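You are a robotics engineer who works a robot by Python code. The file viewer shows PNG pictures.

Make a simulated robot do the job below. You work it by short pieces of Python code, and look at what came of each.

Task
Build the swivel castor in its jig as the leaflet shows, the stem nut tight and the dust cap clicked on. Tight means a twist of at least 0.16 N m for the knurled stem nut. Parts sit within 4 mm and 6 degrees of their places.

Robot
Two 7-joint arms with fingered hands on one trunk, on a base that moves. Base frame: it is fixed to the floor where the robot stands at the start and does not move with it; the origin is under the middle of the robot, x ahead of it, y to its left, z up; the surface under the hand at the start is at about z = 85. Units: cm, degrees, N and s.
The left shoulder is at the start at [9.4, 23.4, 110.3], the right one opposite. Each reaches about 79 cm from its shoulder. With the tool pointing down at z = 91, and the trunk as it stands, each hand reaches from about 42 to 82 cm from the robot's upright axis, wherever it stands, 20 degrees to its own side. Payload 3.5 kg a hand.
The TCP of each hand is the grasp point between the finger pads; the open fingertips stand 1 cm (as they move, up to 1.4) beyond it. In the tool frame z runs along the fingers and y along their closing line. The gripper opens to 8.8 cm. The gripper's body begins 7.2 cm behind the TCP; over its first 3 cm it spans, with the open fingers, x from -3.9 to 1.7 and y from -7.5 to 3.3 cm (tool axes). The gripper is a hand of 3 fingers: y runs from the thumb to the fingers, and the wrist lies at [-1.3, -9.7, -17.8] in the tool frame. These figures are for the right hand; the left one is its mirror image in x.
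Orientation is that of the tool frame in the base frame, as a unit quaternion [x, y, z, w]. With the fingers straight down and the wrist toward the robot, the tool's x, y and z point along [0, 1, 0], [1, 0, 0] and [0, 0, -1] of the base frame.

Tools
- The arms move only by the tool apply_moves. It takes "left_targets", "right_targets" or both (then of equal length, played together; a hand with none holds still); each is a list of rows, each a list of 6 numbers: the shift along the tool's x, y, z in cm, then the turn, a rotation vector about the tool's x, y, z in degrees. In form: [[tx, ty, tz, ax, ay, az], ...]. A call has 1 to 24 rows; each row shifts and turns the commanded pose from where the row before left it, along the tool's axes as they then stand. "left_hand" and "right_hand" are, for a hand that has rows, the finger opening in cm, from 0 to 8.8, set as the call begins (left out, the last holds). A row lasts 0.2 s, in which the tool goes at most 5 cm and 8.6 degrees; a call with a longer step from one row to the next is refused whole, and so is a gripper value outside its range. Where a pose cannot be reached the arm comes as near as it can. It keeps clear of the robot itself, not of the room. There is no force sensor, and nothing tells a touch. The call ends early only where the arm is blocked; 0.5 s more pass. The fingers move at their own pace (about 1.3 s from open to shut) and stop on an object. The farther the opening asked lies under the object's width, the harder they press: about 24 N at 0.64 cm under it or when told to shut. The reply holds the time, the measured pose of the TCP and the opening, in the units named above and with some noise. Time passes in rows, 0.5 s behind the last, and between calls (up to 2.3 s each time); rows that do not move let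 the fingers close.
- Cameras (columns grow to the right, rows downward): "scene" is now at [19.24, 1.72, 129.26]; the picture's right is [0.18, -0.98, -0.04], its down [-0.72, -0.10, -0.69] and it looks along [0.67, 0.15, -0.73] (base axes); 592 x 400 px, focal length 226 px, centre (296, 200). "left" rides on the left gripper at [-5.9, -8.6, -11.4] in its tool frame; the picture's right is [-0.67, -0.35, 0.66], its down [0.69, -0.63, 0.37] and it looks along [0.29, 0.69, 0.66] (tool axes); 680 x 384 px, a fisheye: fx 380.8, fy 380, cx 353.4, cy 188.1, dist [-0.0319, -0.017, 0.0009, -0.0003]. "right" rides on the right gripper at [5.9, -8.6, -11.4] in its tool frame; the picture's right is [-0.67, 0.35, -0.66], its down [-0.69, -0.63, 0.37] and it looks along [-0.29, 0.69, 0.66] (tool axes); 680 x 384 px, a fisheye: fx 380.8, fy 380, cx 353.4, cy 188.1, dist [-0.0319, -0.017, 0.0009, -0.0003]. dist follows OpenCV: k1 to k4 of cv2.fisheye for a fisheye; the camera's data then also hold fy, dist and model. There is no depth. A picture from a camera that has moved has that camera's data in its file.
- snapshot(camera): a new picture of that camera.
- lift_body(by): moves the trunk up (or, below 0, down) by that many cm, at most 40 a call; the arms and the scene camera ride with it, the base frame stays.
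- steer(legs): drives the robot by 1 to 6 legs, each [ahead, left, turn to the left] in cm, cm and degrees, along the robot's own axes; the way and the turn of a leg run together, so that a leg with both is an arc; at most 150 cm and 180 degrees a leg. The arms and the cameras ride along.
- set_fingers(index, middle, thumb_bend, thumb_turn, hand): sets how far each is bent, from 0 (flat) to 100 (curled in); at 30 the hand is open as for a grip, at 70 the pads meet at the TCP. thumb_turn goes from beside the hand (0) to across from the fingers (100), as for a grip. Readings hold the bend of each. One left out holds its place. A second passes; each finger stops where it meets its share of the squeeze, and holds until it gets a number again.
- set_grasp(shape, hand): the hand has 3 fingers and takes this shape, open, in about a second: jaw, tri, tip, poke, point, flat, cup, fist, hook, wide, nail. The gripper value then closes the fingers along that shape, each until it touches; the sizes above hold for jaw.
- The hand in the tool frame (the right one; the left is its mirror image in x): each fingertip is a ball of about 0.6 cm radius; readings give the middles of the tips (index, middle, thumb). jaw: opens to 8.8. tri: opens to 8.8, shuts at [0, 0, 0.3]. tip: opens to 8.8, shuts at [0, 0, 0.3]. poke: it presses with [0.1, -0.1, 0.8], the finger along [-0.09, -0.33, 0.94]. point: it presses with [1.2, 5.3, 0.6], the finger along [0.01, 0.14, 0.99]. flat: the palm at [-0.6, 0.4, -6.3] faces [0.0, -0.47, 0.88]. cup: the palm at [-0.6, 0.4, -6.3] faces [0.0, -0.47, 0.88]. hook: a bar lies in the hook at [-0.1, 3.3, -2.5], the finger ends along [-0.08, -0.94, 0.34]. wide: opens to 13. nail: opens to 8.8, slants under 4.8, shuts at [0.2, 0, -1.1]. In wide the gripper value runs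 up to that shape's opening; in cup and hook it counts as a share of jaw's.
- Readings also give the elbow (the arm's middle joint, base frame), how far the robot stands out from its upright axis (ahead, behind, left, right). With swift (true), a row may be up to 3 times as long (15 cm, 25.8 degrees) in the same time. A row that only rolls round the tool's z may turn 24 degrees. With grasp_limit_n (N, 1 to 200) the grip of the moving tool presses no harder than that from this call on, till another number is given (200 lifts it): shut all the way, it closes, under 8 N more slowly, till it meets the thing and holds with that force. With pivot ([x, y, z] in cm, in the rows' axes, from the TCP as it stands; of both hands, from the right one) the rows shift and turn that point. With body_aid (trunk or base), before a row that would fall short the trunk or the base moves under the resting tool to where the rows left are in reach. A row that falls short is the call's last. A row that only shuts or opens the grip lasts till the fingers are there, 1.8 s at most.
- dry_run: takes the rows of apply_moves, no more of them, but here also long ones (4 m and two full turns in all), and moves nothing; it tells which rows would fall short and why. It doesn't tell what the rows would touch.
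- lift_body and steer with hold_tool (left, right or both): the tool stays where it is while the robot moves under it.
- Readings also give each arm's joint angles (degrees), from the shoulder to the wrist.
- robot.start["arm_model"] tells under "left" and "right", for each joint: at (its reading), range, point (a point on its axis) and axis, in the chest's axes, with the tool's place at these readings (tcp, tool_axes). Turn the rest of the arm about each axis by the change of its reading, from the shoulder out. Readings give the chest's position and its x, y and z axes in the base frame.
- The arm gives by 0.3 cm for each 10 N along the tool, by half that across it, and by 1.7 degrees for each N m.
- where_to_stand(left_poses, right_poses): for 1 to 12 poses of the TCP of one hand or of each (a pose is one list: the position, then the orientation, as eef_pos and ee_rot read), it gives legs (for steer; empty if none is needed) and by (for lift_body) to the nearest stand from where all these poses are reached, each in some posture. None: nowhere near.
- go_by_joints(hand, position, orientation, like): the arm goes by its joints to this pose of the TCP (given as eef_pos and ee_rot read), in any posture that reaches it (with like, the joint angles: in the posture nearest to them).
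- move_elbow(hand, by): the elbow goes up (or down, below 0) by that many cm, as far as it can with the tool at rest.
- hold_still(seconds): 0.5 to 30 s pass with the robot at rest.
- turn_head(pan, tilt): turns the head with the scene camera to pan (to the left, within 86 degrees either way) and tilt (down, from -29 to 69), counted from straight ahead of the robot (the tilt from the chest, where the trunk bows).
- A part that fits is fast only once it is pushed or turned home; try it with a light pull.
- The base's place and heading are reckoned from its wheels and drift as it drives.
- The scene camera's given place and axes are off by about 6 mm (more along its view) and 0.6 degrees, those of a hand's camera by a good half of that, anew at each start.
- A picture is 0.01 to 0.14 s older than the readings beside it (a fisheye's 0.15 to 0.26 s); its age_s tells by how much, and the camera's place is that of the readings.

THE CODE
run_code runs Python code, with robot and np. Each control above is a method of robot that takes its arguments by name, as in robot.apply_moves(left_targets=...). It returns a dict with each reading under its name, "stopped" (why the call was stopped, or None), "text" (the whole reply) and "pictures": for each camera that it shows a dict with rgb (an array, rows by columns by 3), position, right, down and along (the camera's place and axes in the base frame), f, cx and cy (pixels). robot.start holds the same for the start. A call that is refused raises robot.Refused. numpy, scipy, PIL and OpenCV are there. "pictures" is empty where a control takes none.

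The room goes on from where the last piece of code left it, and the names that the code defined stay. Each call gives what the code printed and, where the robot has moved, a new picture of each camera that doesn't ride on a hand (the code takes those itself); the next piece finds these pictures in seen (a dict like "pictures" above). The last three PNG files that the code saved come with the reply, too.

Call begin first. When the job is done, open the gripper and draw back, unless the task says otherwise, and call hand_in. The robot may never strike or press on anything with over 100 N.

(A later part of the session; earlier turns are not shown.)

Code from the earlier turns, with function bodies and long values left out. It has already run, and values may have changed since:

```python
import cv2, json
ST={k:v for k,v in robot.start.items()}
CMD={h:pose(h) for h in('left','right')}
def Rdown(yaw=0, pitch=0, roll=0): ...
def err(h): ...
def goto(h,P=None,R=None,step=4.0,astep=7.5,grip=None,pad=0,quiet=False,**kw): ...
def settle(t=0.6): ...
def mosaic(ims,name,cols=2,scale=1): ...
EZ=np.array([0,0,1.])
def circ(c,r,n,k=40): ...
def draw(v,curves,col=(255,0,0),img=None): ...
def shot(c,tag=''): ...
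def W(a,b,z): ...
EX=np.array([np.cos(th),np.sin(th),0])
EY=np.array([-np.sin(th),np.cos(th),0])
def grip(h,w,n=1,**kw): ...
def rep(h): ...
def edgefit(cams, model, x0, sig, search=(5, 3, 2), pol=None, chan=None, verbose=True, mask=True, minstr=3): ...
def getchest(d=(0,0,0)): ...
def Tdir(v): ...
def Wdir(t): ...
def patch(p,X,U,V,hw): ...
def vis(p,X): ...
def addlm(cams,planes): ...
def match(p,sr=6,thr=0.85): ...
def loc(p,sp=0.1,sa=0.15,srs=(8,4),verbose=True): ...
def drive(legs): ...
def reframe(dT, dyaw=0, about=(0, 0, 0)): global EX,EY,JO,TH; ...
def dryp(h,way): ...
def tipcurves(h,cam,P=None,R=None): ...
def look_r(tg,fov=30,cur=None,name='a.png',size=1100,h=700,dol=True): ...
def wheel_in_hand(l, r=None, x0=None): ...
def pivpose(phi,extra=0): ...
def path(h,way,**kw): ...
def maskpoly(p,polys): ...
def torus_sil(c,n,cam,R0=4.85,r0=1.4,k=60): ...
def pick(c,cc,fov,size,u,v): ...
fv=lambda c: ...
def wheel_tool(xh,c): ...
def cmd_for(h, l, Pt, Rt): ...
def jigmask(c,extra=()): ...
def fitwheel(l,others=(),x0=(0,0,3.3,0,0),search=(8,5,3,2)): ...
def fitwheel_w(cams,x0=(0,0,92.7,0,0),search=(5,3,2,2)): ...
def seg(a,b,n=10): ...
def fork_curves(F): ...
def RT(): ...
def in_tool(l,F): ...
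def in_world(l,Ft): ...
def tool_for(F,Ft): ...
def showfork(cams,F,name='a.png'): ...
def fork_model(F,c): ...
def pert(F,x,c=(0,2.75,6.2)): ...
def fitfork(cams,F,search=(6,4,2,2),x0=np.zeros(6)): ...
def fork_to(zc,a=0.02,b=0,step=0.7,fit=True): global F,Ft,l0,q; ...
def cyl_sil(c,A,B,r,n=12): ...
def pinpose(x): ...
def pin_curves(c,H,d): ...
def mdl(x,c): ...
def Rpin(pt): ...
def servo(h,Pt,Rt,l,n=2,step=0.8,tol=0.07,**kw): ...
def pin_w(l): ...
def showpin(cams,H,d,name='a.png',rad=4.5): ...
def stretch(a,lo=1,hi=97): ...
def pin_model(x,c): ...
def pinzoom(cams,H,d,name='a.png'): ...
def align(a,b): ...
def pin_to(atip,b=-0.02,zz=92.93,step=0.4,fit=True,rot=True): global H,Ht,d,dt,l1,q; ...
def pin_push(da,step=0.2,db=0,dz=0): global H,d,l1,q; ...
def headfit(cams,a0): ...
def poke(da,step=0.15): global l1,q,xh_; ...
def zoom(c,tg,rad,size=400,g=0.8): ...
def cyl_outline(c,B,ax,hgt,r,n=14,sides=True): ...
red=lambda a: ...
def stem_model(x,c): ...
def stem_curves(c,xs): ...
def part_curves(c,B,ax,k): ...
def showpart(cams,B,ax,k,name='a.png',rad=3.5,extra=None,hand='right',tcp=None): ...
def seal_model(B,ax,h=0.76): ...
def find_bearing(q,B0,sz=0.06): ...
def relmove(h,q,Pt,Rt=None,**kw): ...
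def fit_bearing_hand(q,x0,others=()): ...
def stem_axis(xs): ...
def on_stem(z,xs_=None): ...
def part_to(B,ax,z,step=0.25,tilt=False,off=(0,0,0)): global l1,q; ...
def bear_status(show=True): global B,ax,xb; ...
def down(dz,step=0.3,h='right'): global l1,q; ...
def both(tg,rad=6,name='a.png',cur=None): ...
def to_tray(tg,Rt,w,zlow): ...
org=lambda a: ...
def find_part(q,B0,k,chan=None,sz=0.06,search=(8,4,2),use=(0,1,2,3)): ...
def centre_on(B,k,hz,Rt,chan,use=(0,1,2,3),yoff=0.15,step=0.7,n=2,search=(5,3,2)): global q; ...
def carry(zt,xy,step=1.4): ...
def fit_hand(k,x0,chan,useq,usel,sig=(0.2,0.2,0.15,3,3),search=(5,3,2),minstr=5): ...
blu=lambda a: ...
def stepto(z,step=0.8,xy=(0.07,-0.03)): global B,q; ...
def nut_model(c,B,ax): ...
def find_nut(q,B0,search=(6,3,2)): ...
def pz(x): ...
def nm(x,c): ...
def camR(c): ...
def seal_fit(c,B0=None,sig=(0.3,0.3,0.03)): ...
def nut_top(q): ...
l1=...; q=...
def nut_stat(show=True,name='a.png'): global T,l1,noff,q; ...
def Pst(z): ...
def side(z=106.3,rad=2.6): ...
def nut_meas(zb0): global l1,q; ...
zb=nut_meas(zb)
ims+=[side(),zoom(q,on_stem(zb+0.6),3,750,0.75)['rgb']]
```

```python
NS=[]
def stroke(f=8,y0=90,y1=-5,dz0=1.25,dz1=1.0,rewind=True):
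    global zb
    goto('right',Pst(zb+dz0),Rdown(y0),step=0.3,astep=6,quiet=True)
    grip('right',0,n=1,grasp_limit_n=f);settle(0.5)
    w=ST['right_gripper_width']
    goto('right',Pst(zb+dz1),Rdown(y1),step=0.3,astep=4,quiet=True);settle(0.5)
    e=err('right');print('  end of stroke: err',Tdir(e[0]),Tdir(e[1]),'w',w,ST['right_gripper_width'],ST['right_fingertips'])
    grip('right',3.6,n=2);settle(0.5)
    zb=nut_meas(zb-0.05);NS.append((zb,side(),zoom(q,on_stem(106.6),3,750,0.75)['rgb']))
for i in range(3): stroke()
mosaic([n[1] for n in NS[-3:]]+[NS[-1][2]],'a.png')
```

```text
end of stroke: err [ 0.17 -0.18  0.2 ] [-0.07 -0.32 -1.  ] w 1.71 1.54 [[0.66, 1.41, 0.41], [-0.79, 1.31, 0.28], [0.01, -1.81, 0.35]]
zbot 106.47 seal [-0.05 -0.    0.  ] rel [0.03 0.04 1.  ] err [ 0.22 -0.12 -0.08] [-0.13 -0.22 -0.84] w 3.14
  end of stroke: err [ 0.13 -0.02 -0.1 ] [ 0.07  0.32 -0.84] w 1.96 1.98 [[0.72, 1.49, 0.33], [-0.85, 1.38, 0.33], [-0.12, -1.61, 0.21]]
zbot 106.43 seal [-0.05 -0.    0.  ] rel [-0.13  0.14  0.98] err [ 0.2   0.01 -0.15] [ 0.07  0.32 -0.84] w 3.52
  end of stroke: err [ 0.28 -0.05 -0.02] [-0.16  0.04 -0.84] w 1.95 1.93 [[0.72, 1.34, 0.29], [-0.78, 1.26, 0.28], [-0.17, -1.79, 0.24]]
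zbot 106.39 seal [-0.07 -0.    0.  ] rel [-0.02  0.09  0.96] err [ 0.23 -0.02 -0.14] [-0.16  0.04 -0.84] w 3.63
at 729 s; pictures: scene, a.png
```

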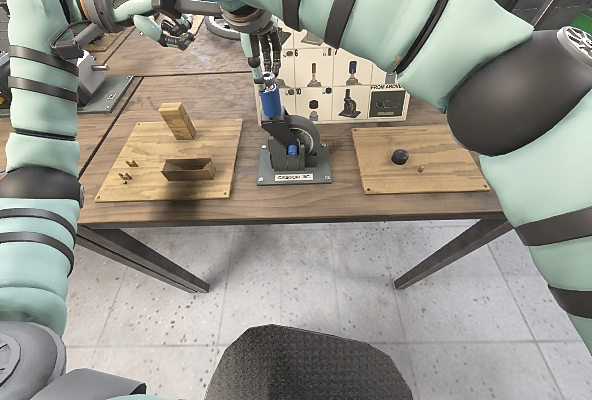

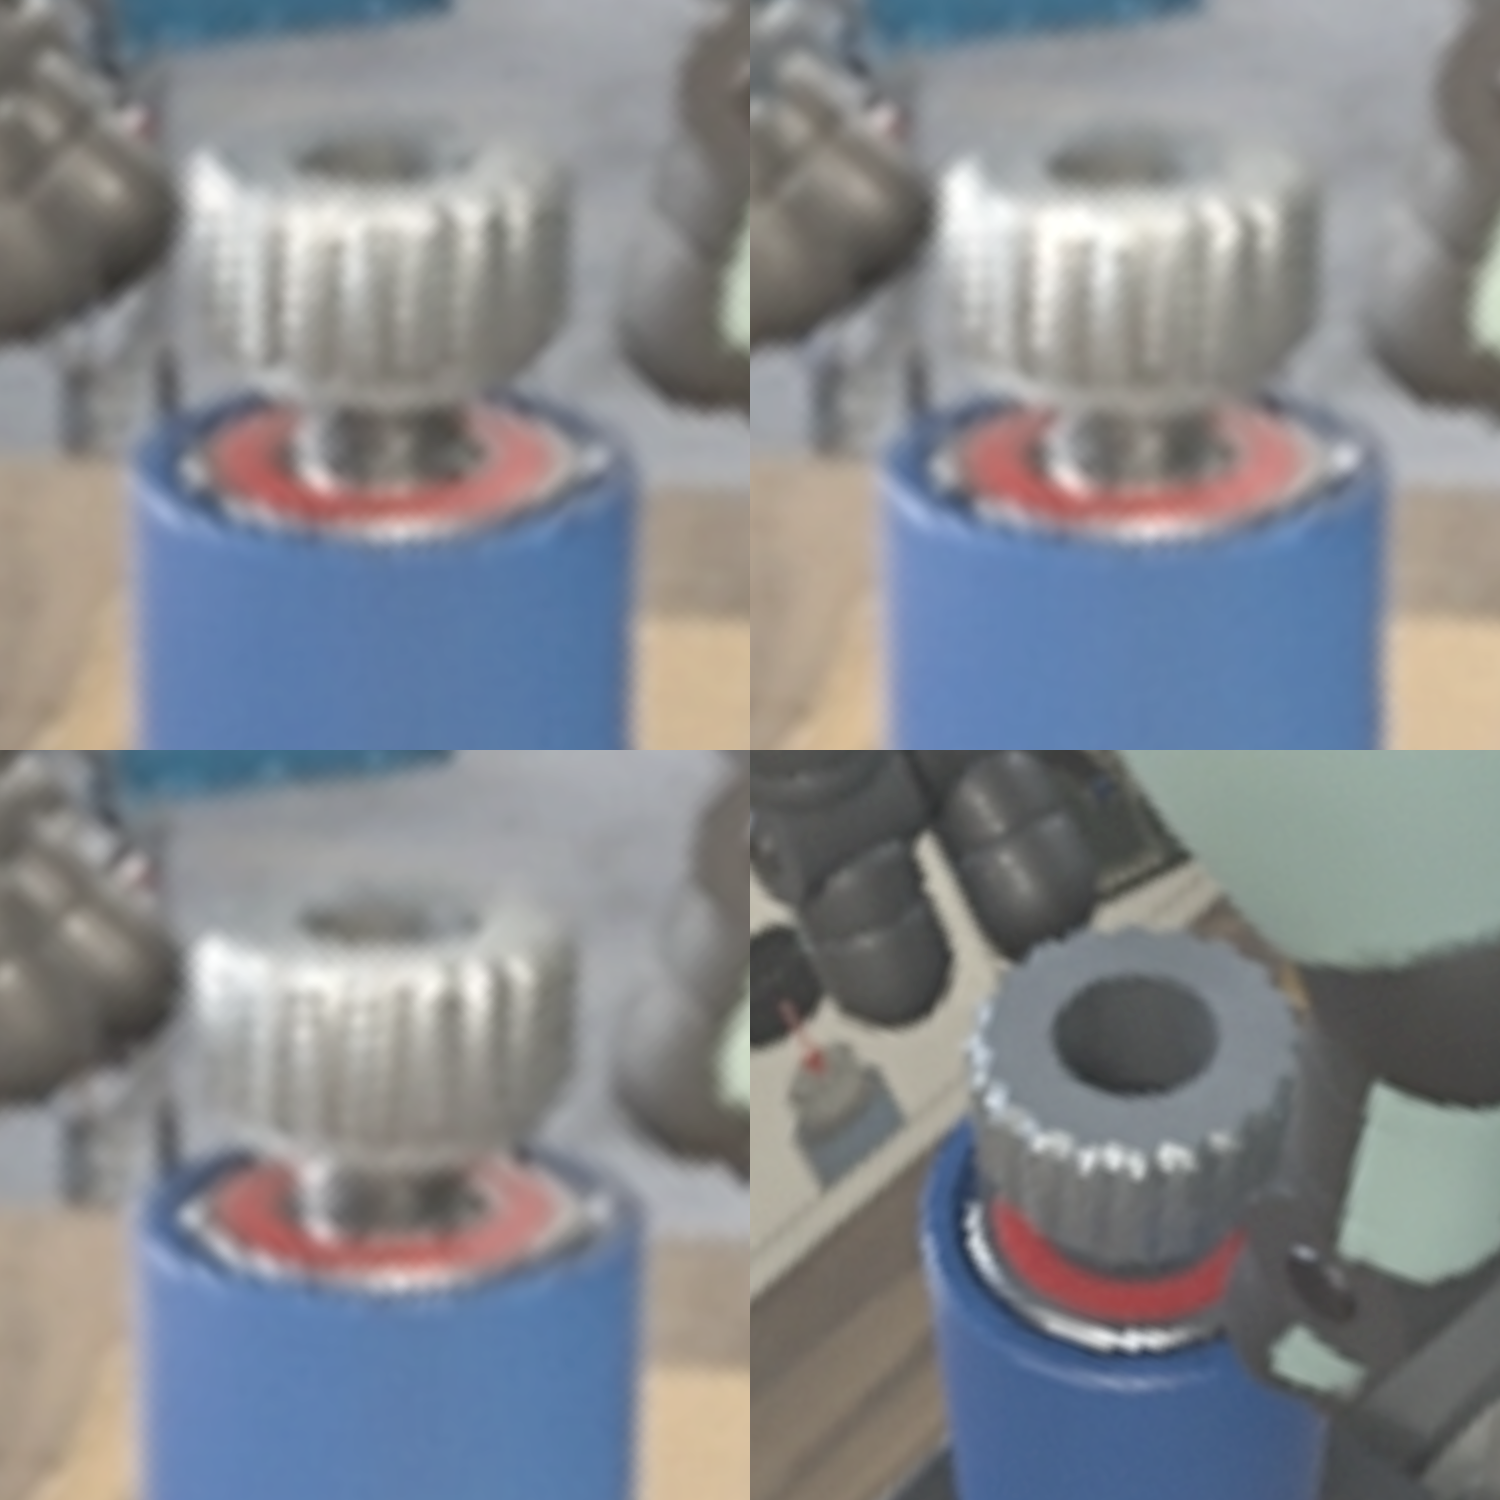

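```python
for i in range(5): stroke(y0=95,y1=-10,dz0=1.3,dz1=1.15)
mosaic([n[1] for n in NS[-5::2]]+[NS[-1][2]],'a.png')
```

```text
end of stroke: err [ 0.08 -0.23 -0.11] [-0.26 -0.01 -0.87] w 1.85 1.92 [[0.78, 1.39, 0.24], [-0.74, 1.38, 0.34], [0.03, -1.7, 0.24]]
zbot 106.36 seal [-0.08  0.01  0.  ] rel [-0.03  0.01  1.1 ] err [ 0.19 -0.06 -0.08] [-0.21  0.14 -0.87] w 3.4
  end of stroke: err [ 0.18 -0.22 -0.05] [ 0.04  0.16 -1.12] w 1.9 2.02 [[0.7, 1.41, 0.28], [-0.75, 1.33, 0.19], [-0.06, -1.82, 0.2]]
zbot 106.31 seal [-0.08  0.02 -0.  ] rel [-0.12  0.02  1.05] err [ 0.27 -0.07 -0.24] [-0.01  0.26 -1.03] w 3.56
  end of stroke: err [ 0.26 -0.01 -0.16] [-0.1  -0.06 -1.03] w 1.87 1.74 [[0.77, 1.42, 0.29], [-0.66, 1.28, 0.38], [0.05, -1.77, 0.22]]
zbot 106.24 seal [-0.12  0.01  0.  ] rel [0.03 0.04 0.9 ] err [ 0.15 -0.11 -0.29] [-0.16  0.04 -0.96] w 3.57
  end of stroke: err [ 0.2  -0.1  -0.34] [-0.1  -0.06 -1.2 ] w 1.83 1.72 [[0.77, 1.27, 0.34], [-0.75, 1.25, 0.39], [-0.13, -1.8, 0.39]]
zbot 106.2 seal [-0.12  0.03  0.  ] rel [-0.02  0.02  0.83] err [ 0.09 -0.04 -0.34] [ 0.    0.   -1.03] w 3.49
  end of stroke: err [ 0.17 -0.21 -0.42] [-0.21  0.14 -1.45] w 1.78 1.79 [[0.74, 1.37, 0.36], [-0.69, 1.34, 0.36], [0.05, -1.82, 0.34]]
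zbot 106.14 seal [-0.11  0.02  0.  ] rel [-0.03  0.08  0.85] err [ 0.14 -0.09 -0.43] [-0.21  0.14 -1.36] w 3.44
at 801 s; pictures: scene, a.png
```

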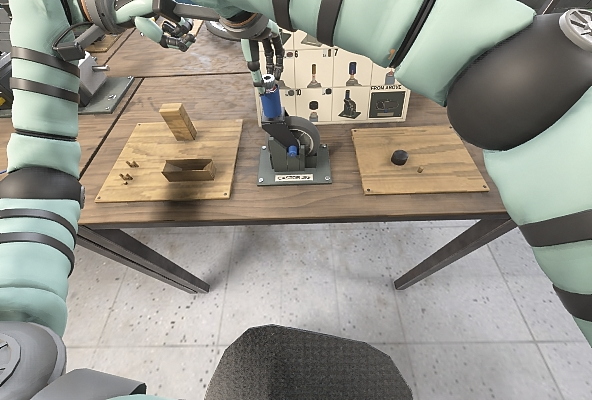

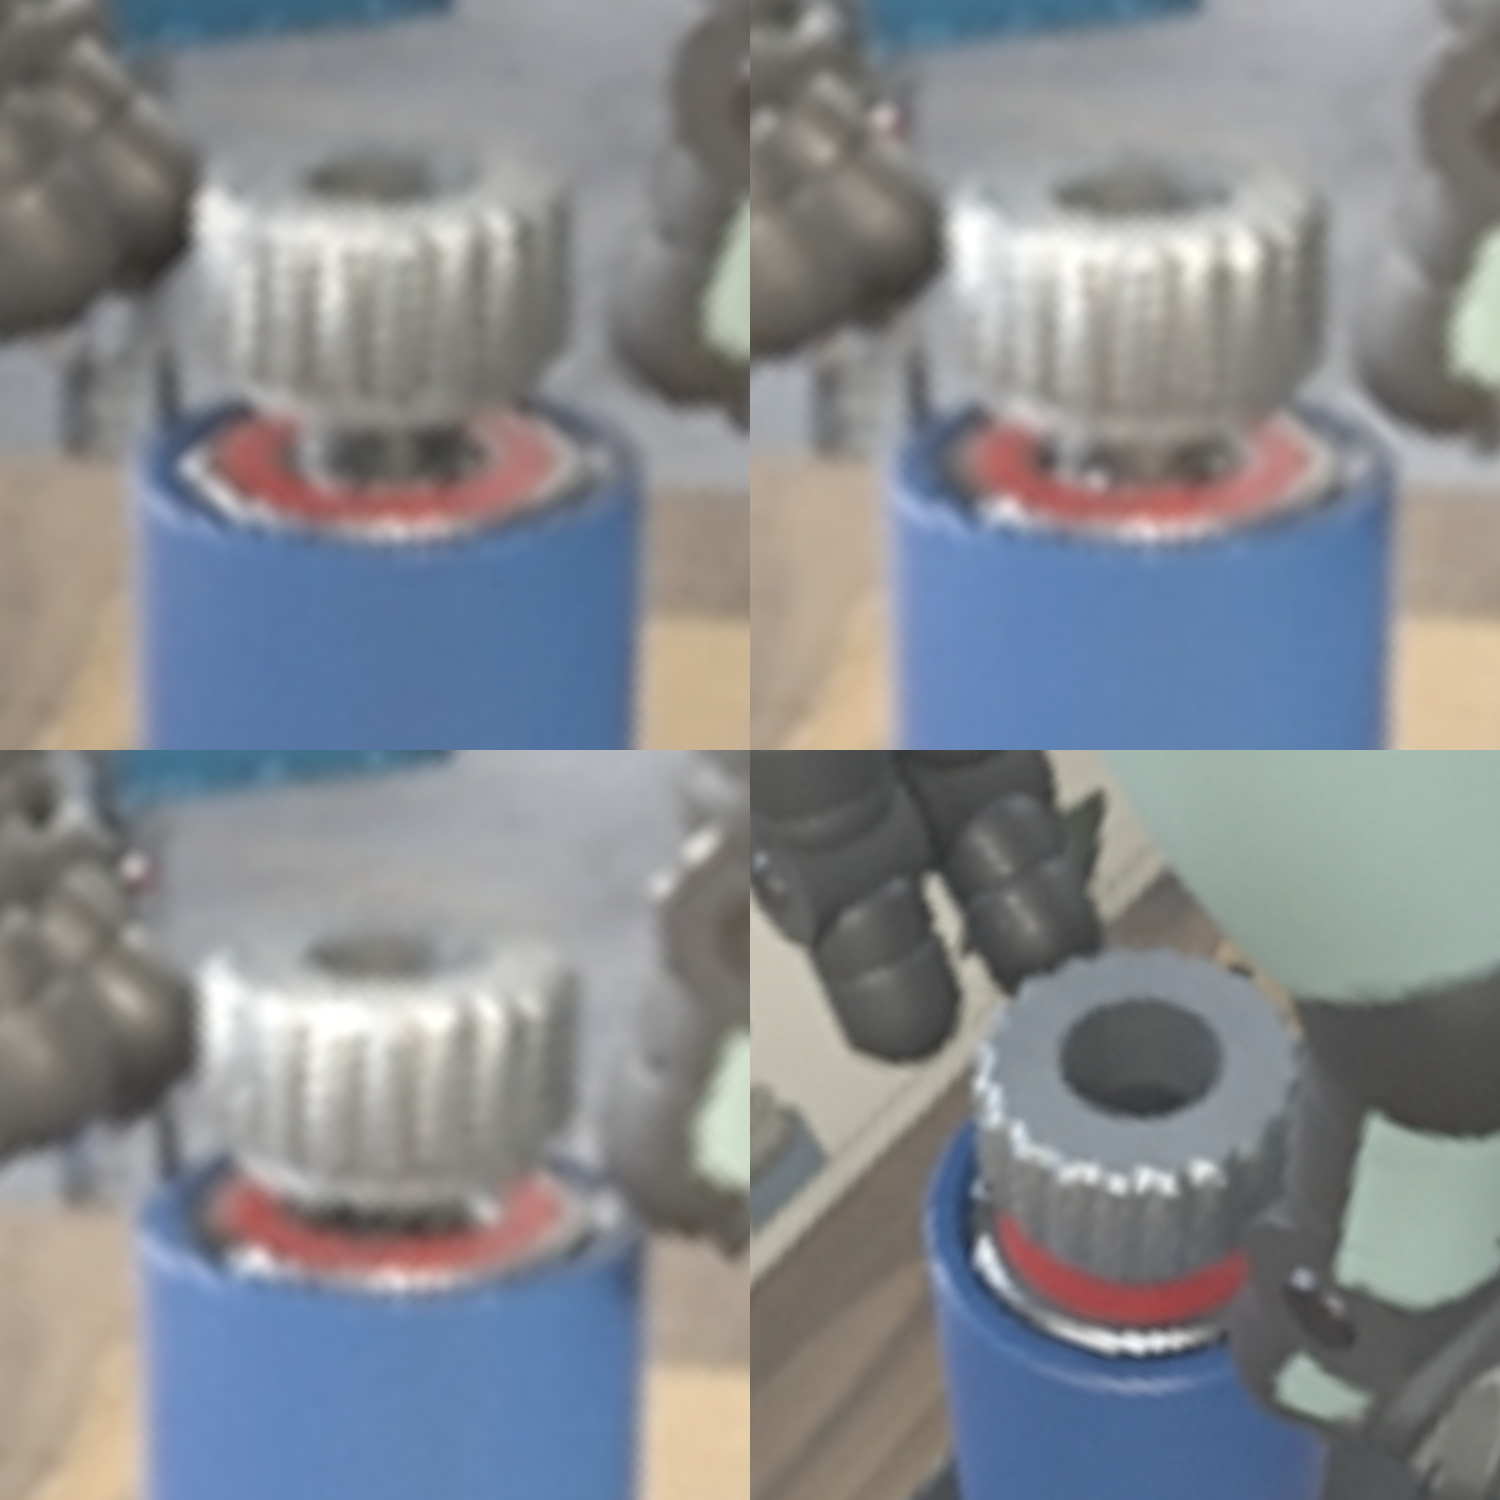

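```python
def stroke(f=8,y0=95,y1=-10,h0=1.2,h1=1.1,dpred=0.05):
    global zb
    ez=err('right')[0][2]
    goto('right',Pst(zb+h0-ez),Rdown(y0),step=0.3,astep=6,quiet=True)
    grip('right',0,n=1,grasp_limit_n=f);settle(0.5)
    w=ST['right_gripper_width']
    goto('right',Pst(zb+h1-ez),Rdown(y1),step=0.3,astep=4,quiet=True);settle(0.5)
    e=err('right');print('  end of stroke: err',Tdir(e[0]),Tdir(e[1]),'w',w,ST['right_gripper_width'],ST['right_fingertips'])
    grip('right',3.6,n=2);settle(0.5)
    zb=nut_meas(zb-dpred);NS.append((zb,side(),zoom(q,on_stem(106.6),3,750,0.75)['rgb']))
def Pst(z): return on_stem(z)-0.38*EX+0.17*EY
for i in range(5):
    z0=zb;stroke()
    if z0-zb<0.015: break
mosaic([n[1] for n in NS[-5::2]]+[NS[-1][2]],'a.png')
```

```text
end of stroke: err [ 0.32 -0.12 -0.53] [-0.1  -0.06 -1.28] w 1.94 1.9 [[0.66, 1.29, 0.39], [-0.68, 1.19, 0.31], [-0.2, -1.94, 0.22]]
zbot 106.09 seal [-0.15  0.01 -0.  ] rel [-0.25 -0.06  1.  ] err [ 0.29  0.03 -0.49] [-0.06  0.1  -1.2 ] w 3.66
  end of stroke: err [ 0.16 -0.17 -0.24] [-0.16  0.04 -1.45] w 2.03 1.86 [[0.9, 1.37, 0.3], [-0.83, 1.36, 0.37], [0.0, -1.76, 0.22]]
zbot 106.06 seal [-0.16  0.02 -0.01] rel [-0.32  0.08  1.41] err [ 0.25  0.07 -0.23] [-0.21  0.14 -1.2 ] w 3.47
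  end of stroke: err [ 0.24 -0.22 -0.19] [-0.36 -0.07 -1.61] w 1.78 1.58 [[0.74, 1.34, 0.31], [-0.81, 1.19, 0.26], [-0.08, -1.72, 0.34]]
zbot 106.03 seal [-0.2   0.02 -0.01] rel [-0.2  -0.08  1.17] err [ 0.25 -0.01 -0.2 ] [-0.21  0.14 -1.36] w 3.54
  end of stroke: err [ 0.14 -0.2  -0.03] [-0.2  -0.11 -1.61] w 1.84 1.58 [[0.69, 1.46, 0.26], [-0.83, 1.29, 0.41], [0.01, -1.66, 0.35]]
zbot 105.98 seal [-0.17  0.05 -0.01] rel [-0.01  0.08  1.26] err [ 0.12 -0.07 -0.1 ] [-0.26 -0.01 -1.45] w 3.46
  end of stroke: err [ 0.26 -0.11 -0.1 ] [-0.1  -0.06 -1.77] w 1.88 1.66 [[0.72, 1.3, 0.39], [-0.85, 1.2, 0.33], [-0.21, -1.8, 0.24]]
zbot 106.03 seal [-0.1   0.15 -0.  ] rel [-0.08  0.09  1.03] err [ 0.17  0.03 -0.03] [-0.06  0.1  -1.61] w 3.47
at 874 s; pictures: scene, a.png
```

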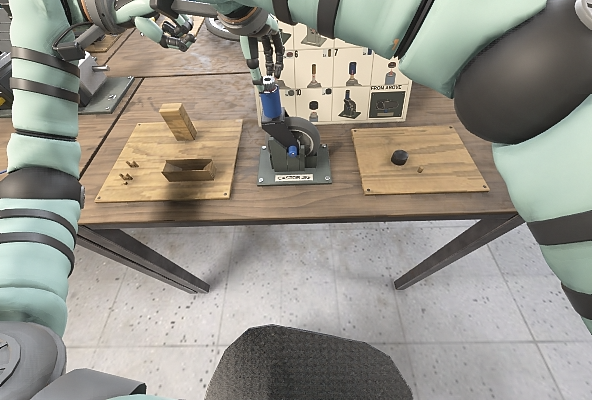

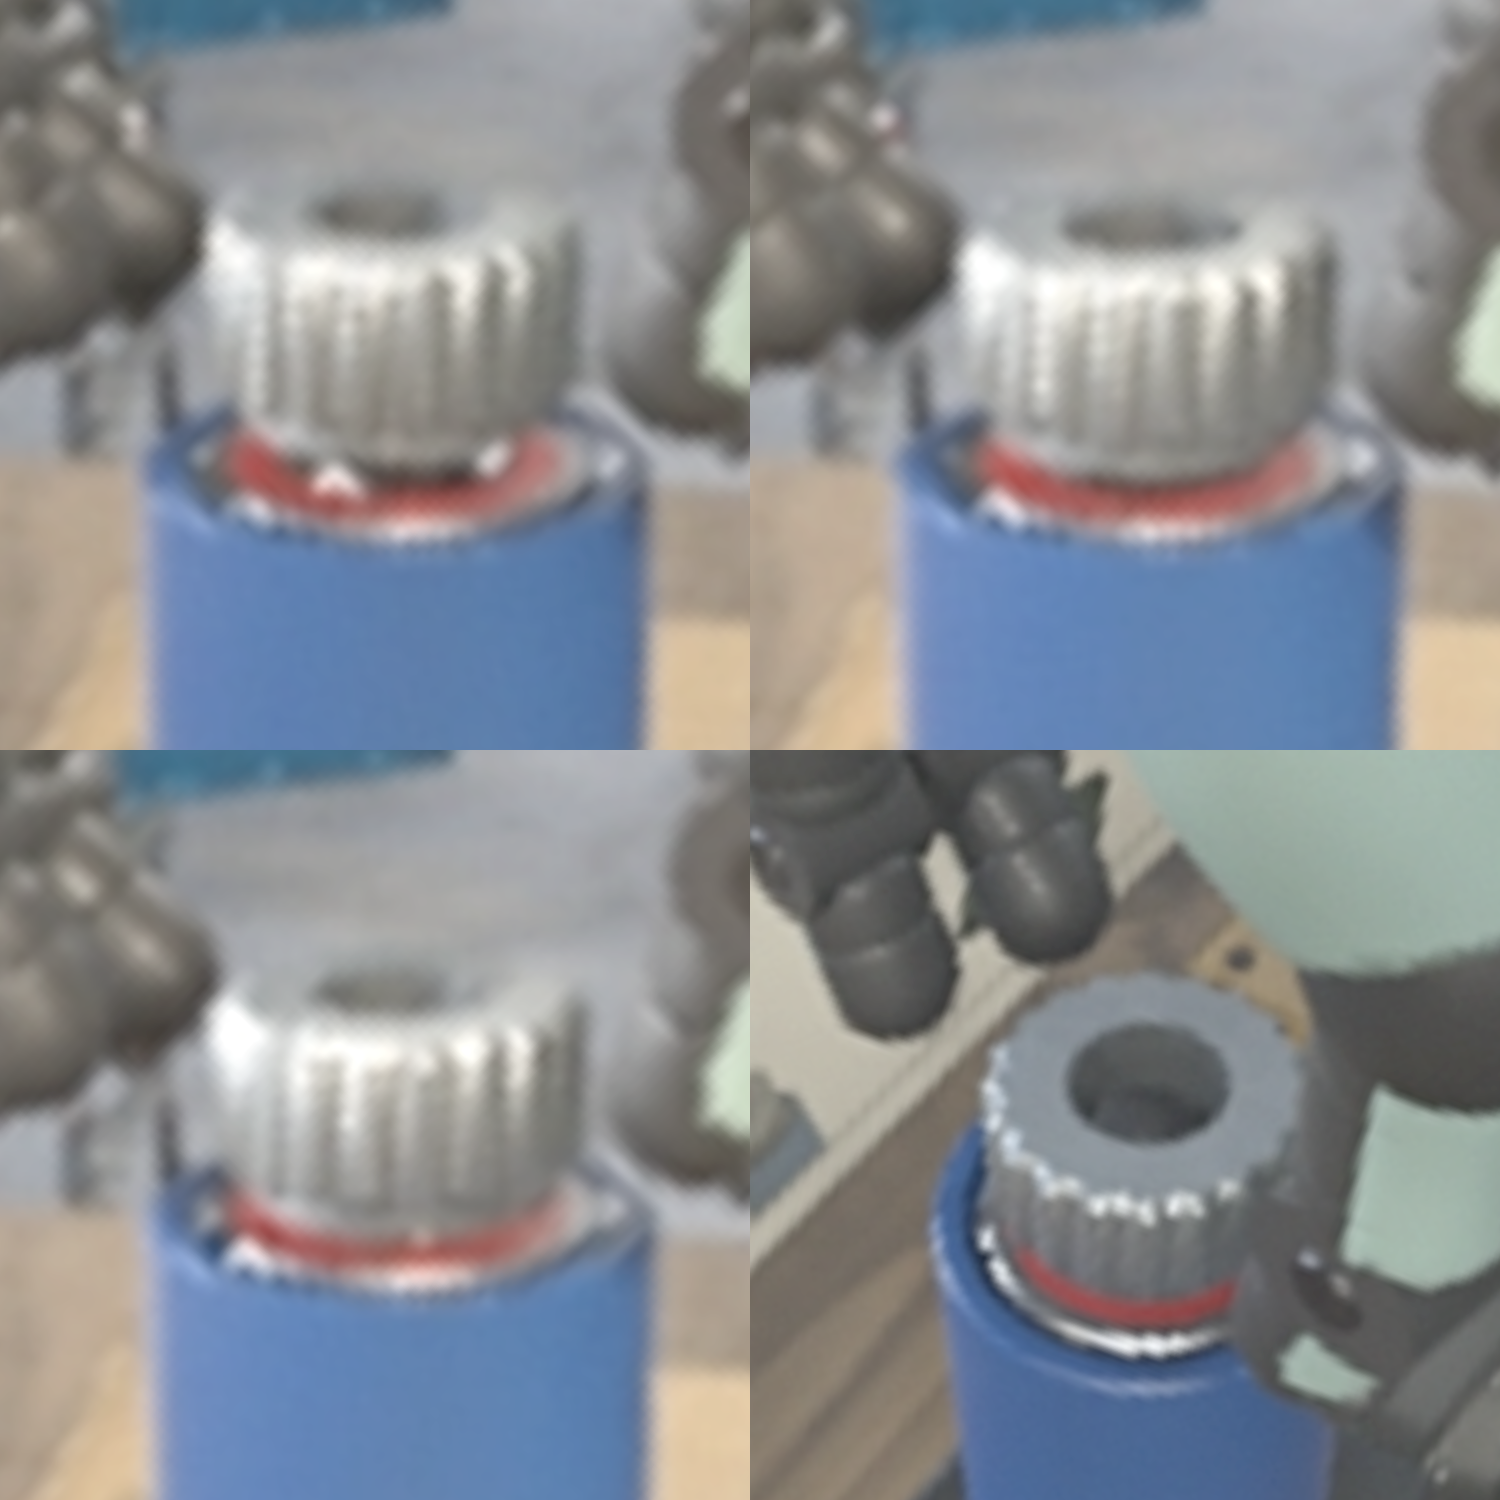

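```python
def side_meas(im):
    im=np.asarray(im).astype(float)
    # housing: blue edges and front rim
    b=im[...,2]-im[...,0]
    prof=b[600:700].mean(0);on=np.where(prof>35)[0];xc=(on[0]+on[-1])/2
    x0=int(xc)
    col=b[480:600,x0-60:x0+60].mean(1);yr=480+np.argmax(col>0.5*col[-20:].mean())
    g=im[...,:3].mean(2)[100:330,x0-55:x0+25].mean(1)
    k=np.argmin(cv2.GaussianBlur(g[:200,None],(0,0),6)[:,0]);lo=g[k];hi=g[k:k+80].max()
    j=k+np.argmax(g[k:]>lo+0.4*(hi-lo))
    return xc,yr,100+j,round((yr-100-j)*5.2/750,3)
for n in NS: print(round(n[0],2),side_meas(n[1]))
```

```text
106.47 (np.float64(383.0), np.int64(545), np.int64(187), np.float64(2.482))
106.43 (np.float64(383.5), np.int64(544), np.int64(191), np.float64(2.447))
106.39 (np.float64(388.5), np.int64(545), np.int64(197), np.float64(2.413))
106.36 (np.float64(388.5), np.int64(545), np.int64(206), np.float64(2.35))
106.31 (np.float64(388.5), np.int64(546), np.int64(212), np.float64(2.316))
106.24 (np.float64(391.5), np.int64(546), np.int64(220), np.float64(2.26))
106.2 (np.float64(392.5), np.int64(546), np.int64(226), np.float64(2.219))
106.14 (np.float64(392.5), np.int64(546), np.int64(233), np.float64(2.17))
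106.09 (np.float64(397.0), np.int64(546), np.int64(242), np.float64(2.108))
106.06 (np.float64(397.0), np.int64(546), np.int64(246), np.float64(2.08))
106.03 (np.float64(400.5), np.int64(547), np.int64(255), np.float64(2.025))
105.98 (np.float64(400.5), np.int64(546), np.int64(262), np.float64(1.969))
106.03 (np.float64(401.0), np.int64(548), np.int64(269), np.float64(1.934))
at 874 s; pictures: none, as the robot has not moved
```

```python
def nut_meas(zb0):
    global q,l1
    q=loc(shot('right'),verbose=False);l1=loc(shot('left'),verbose=False)
    m=side_meas(side());z=106.47-(2.482-m[3]);da=-(m[0]-375)*5.2/750
    e=err('right');P,R=q['tcp'];B=on_stem(z)+da*EX
    print('zbot',round(z,3),'da',round(da,2),'rim',m[1],'rel',R.inv().apply(B-P),'err',Tdir(e[0]),Tdir(e[1]),'w',ST['right_gripper_width'])
    return z
zb=105.92
def Pst(z): return on_stem(z)-0.45*EX+0.17*EY
for i in range(4):
    z0=zb;stroke(h0=1.25,h1=1.15)
    if z0-zb<0.02: break
mosaic([n[1] for n in NS[-3:]]+[NS[-1][2]],'a.png')
```

```text
end of stroke: err [ 0.36 -0.27 -0.01] [-0.3  -0.17 -2.02] w 1.63 1.55 [[0.81, 1.27, 0.37], [-0.8, 1.13, 0.39], [-0.21, -1.87, 0.29]]
zbot 105.867 da -0.19 rim 547 rel [-0.24 -0.16  1.28] err [0.37 0.06 0.02] [-0.36 -0.07 -1.93] w 3.68
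  end of stroke: err [ 0.19 -0.27  0.09] [-0.26 -0.01 -2.02] w 2.01 1.92 [[0.61, 1.49, 0.21], [-0.78, 1.31, 0.2], [-0.03, -1.75, 0.26]]
zbot 105.825 da -0.2 rim 546 rel [ 0.08 -0.02  1.41] err [ 0.12 -0.18  0.21] [-0.27  0.24 -1.93] w 3.59
  end of stroke: err [ 0.26 -0.38  0.25] [-0.28 -0.43 -1.77] w 1.93 1.69 [[0.73, 1.45, 0.25], [-0.82, 0.87, 0.24], [-0.59, -1.39, 0.06]]
zbot 105.798 da -0.18 rim 546 rel [-0.08 -0.1   1.19] err [ 0.31 -0.04  0.14] [-0.14 -0.21 -1.77] w 3.67
  end of stroke: err [ 0.5  -0.4   0.41] [-0.4  -0.23 -2.02] w 2.02 0.59 [[0.77, 1.01, 0.34], [-0.69, 0.59, 0.19], [-0.97, -0.49, -0.14]]
zbot 106.47 da -1.06 rim 549 rel [ 0.32 -1.4   1.14] err [ 0.63 -1.01  0.76] [-0.2  -0.11 -1.61] w 4.27
at 934 s; pictures: scene, a.png
```

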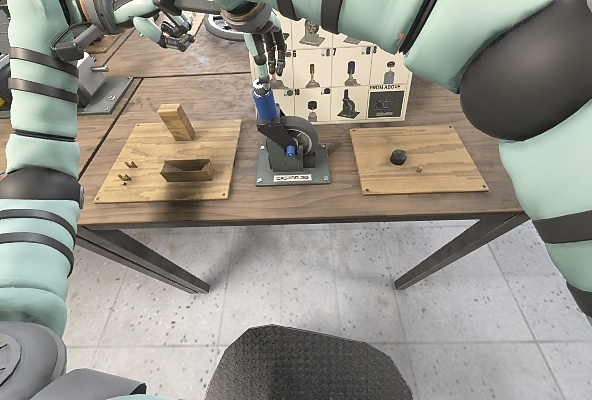

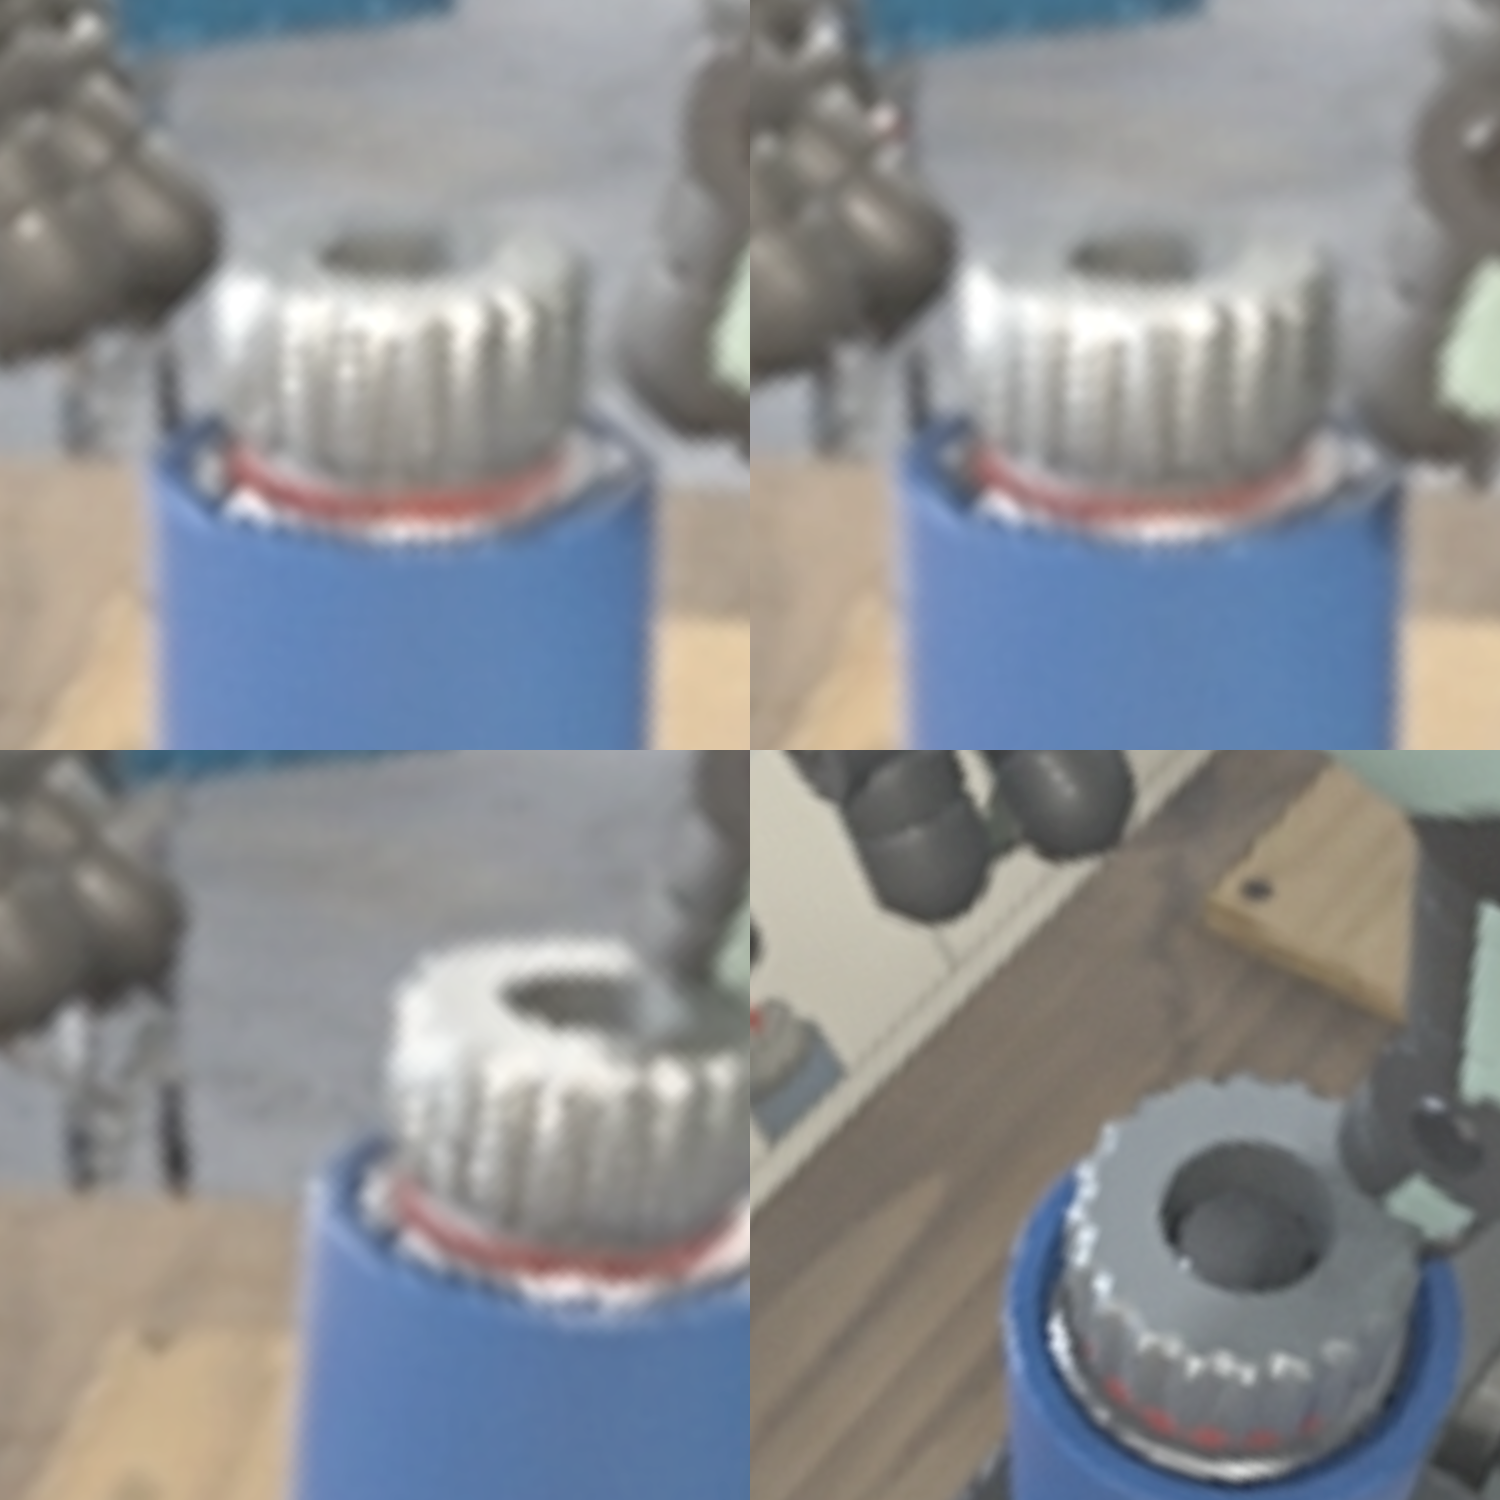

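```python
rep('right');print(ST['text'])
sc=shot('scene')
mosaic([zoom(l1,W(0,2,97),13,750,0.7)['rgb'],zoom(q,W(0,2,99),12,750,0.7)['rgb'],zoom(sc,W(0,2,98),13,750,0.7)['rgb'],zoom(l1,W(0,4,107),5,750,0.7)['rgb']],'a.png')
```

```text
right T [  0.51   2.75 107.57] err [ 0.63 -1.01  0.76] [-0.2  -0.11 -1.61] w 4.27 [[0.72, 2.38, 0.25], [-0.64, 2.4, 0.25], [-0.76, -2.43, 0.19]]
time: 933.2
left_eef_pos: [53.17, 25.99, 111.05]
left_ee_rot: [0.932, 0.121, 0.043, 0.338]
left_gripper_width: 0.0
left_shape: fist
left_bend: [100.0, 100.0, 87.0, 85.0]
left_fingertips: [[-0.49, -0.45, -4.78], [0.9, -0.58, -4.79], [-1.68, 1.48, -1.66]]
left_joint angles: [59.9, 55.1, 3.3, 77.6, 149.4, -101.7, -14.6]
left_elbow: [26.09, 44.58, 101.51]
right_eef_pos: [52.17, 13.36, 107.57]
right_ee_rot: [0.775, 0.632, 0.0, 0.002]
right_gripper_width: 4.27
right_shape: tri
right_bend: [54.0, 54.0, 41.0, 100.0]
right_fingertips: [[0.72, 2.38, 0.25], [-0.64, 2.4, 0.25], [-0.76, -2.43, 0.19]]
right_joint angles: [121.6, 10.2, -67.5, 59.0, 106.0, -120.7, 123.6]
right_elbow: [32.07, -12.17, 119.91]
trunk travel left (down, up): [-17.4, 28.0]
robot x, y, heading: [-3.63, 0.14, -0.1]
stands out: [61.1, 24.8, 51.6, 31.0]
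chest position: [0.19, -0.18, 109.37]
chest axes: [[0.9775, 0.0017, -0.2108], [-0.0013, 1.0, 0.0023], [0.2108, -0.0019, 0.9775]]
head pan, tilt: [10.0, 44.9]
at 934 s; pictures: a.png
```

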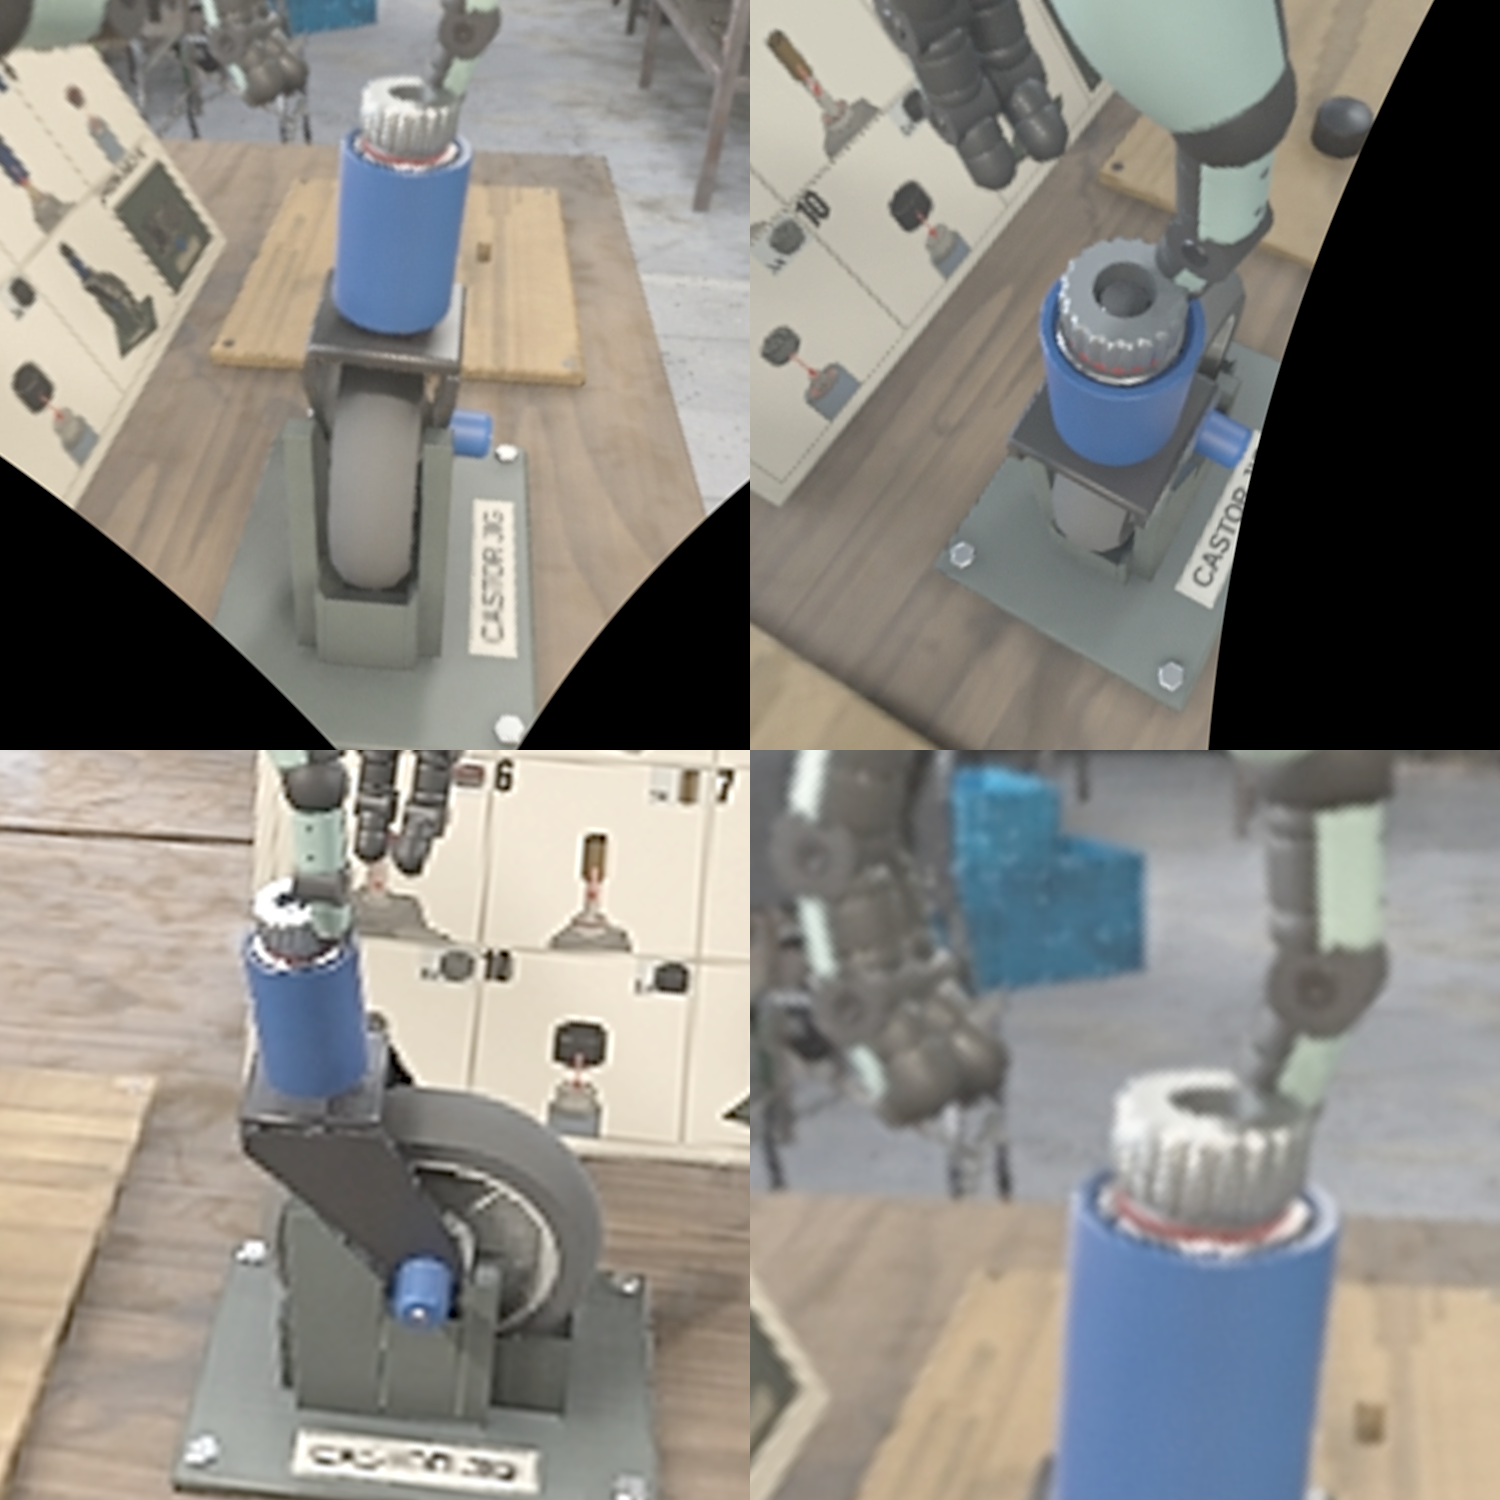

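```python
P=CMD['right'][0]
goto('right',P+Wdir(np.array([0.3,-0.8,0.7])),step=0.2,quiet=True);settle();rep('right')
l0=loc(shot('left'),verbose=False)
goto('right',CMD['right'][0]+[0,0,3],step=0.4,quiet=True);settle();rep('right')
q=loc(shot('right'),verbose=False);l1=loc(shot('left'),verbose=False)
sc=shot('scene')
mosaic([zoom(l1,W(0,2,97),13,750,0.7)['rgb'],zoom(q,W(0,2,99),12,750,0.7)['rgb'],zoom(sc,W(0,2,98),13,750,0.7)['rgb'],zoom(l0,W(0,2,97),13,750,0.7)['rgb']],'a.png')
```

```text
right T [  0.48   2.98 107.79] err [0.3  0.02 0.28] [ 0.1   0.06 -1.93] w 3.71 [[0.72, 2.38, 0.25], [-0.64, 2.4, 0.25], [0.03, -2.51, 0.23]]
right T [  0.38   3.09 110.92] err [0.2  0.13 0.41] [-0.06  0.1  -1.93] w 3.55 [[0.72, 2.38, 0.25], [-0.64, 2.4, 0.25], [-0.01, -2.43, 0.22]]
at 938 s; pictures: scene, a.png
```

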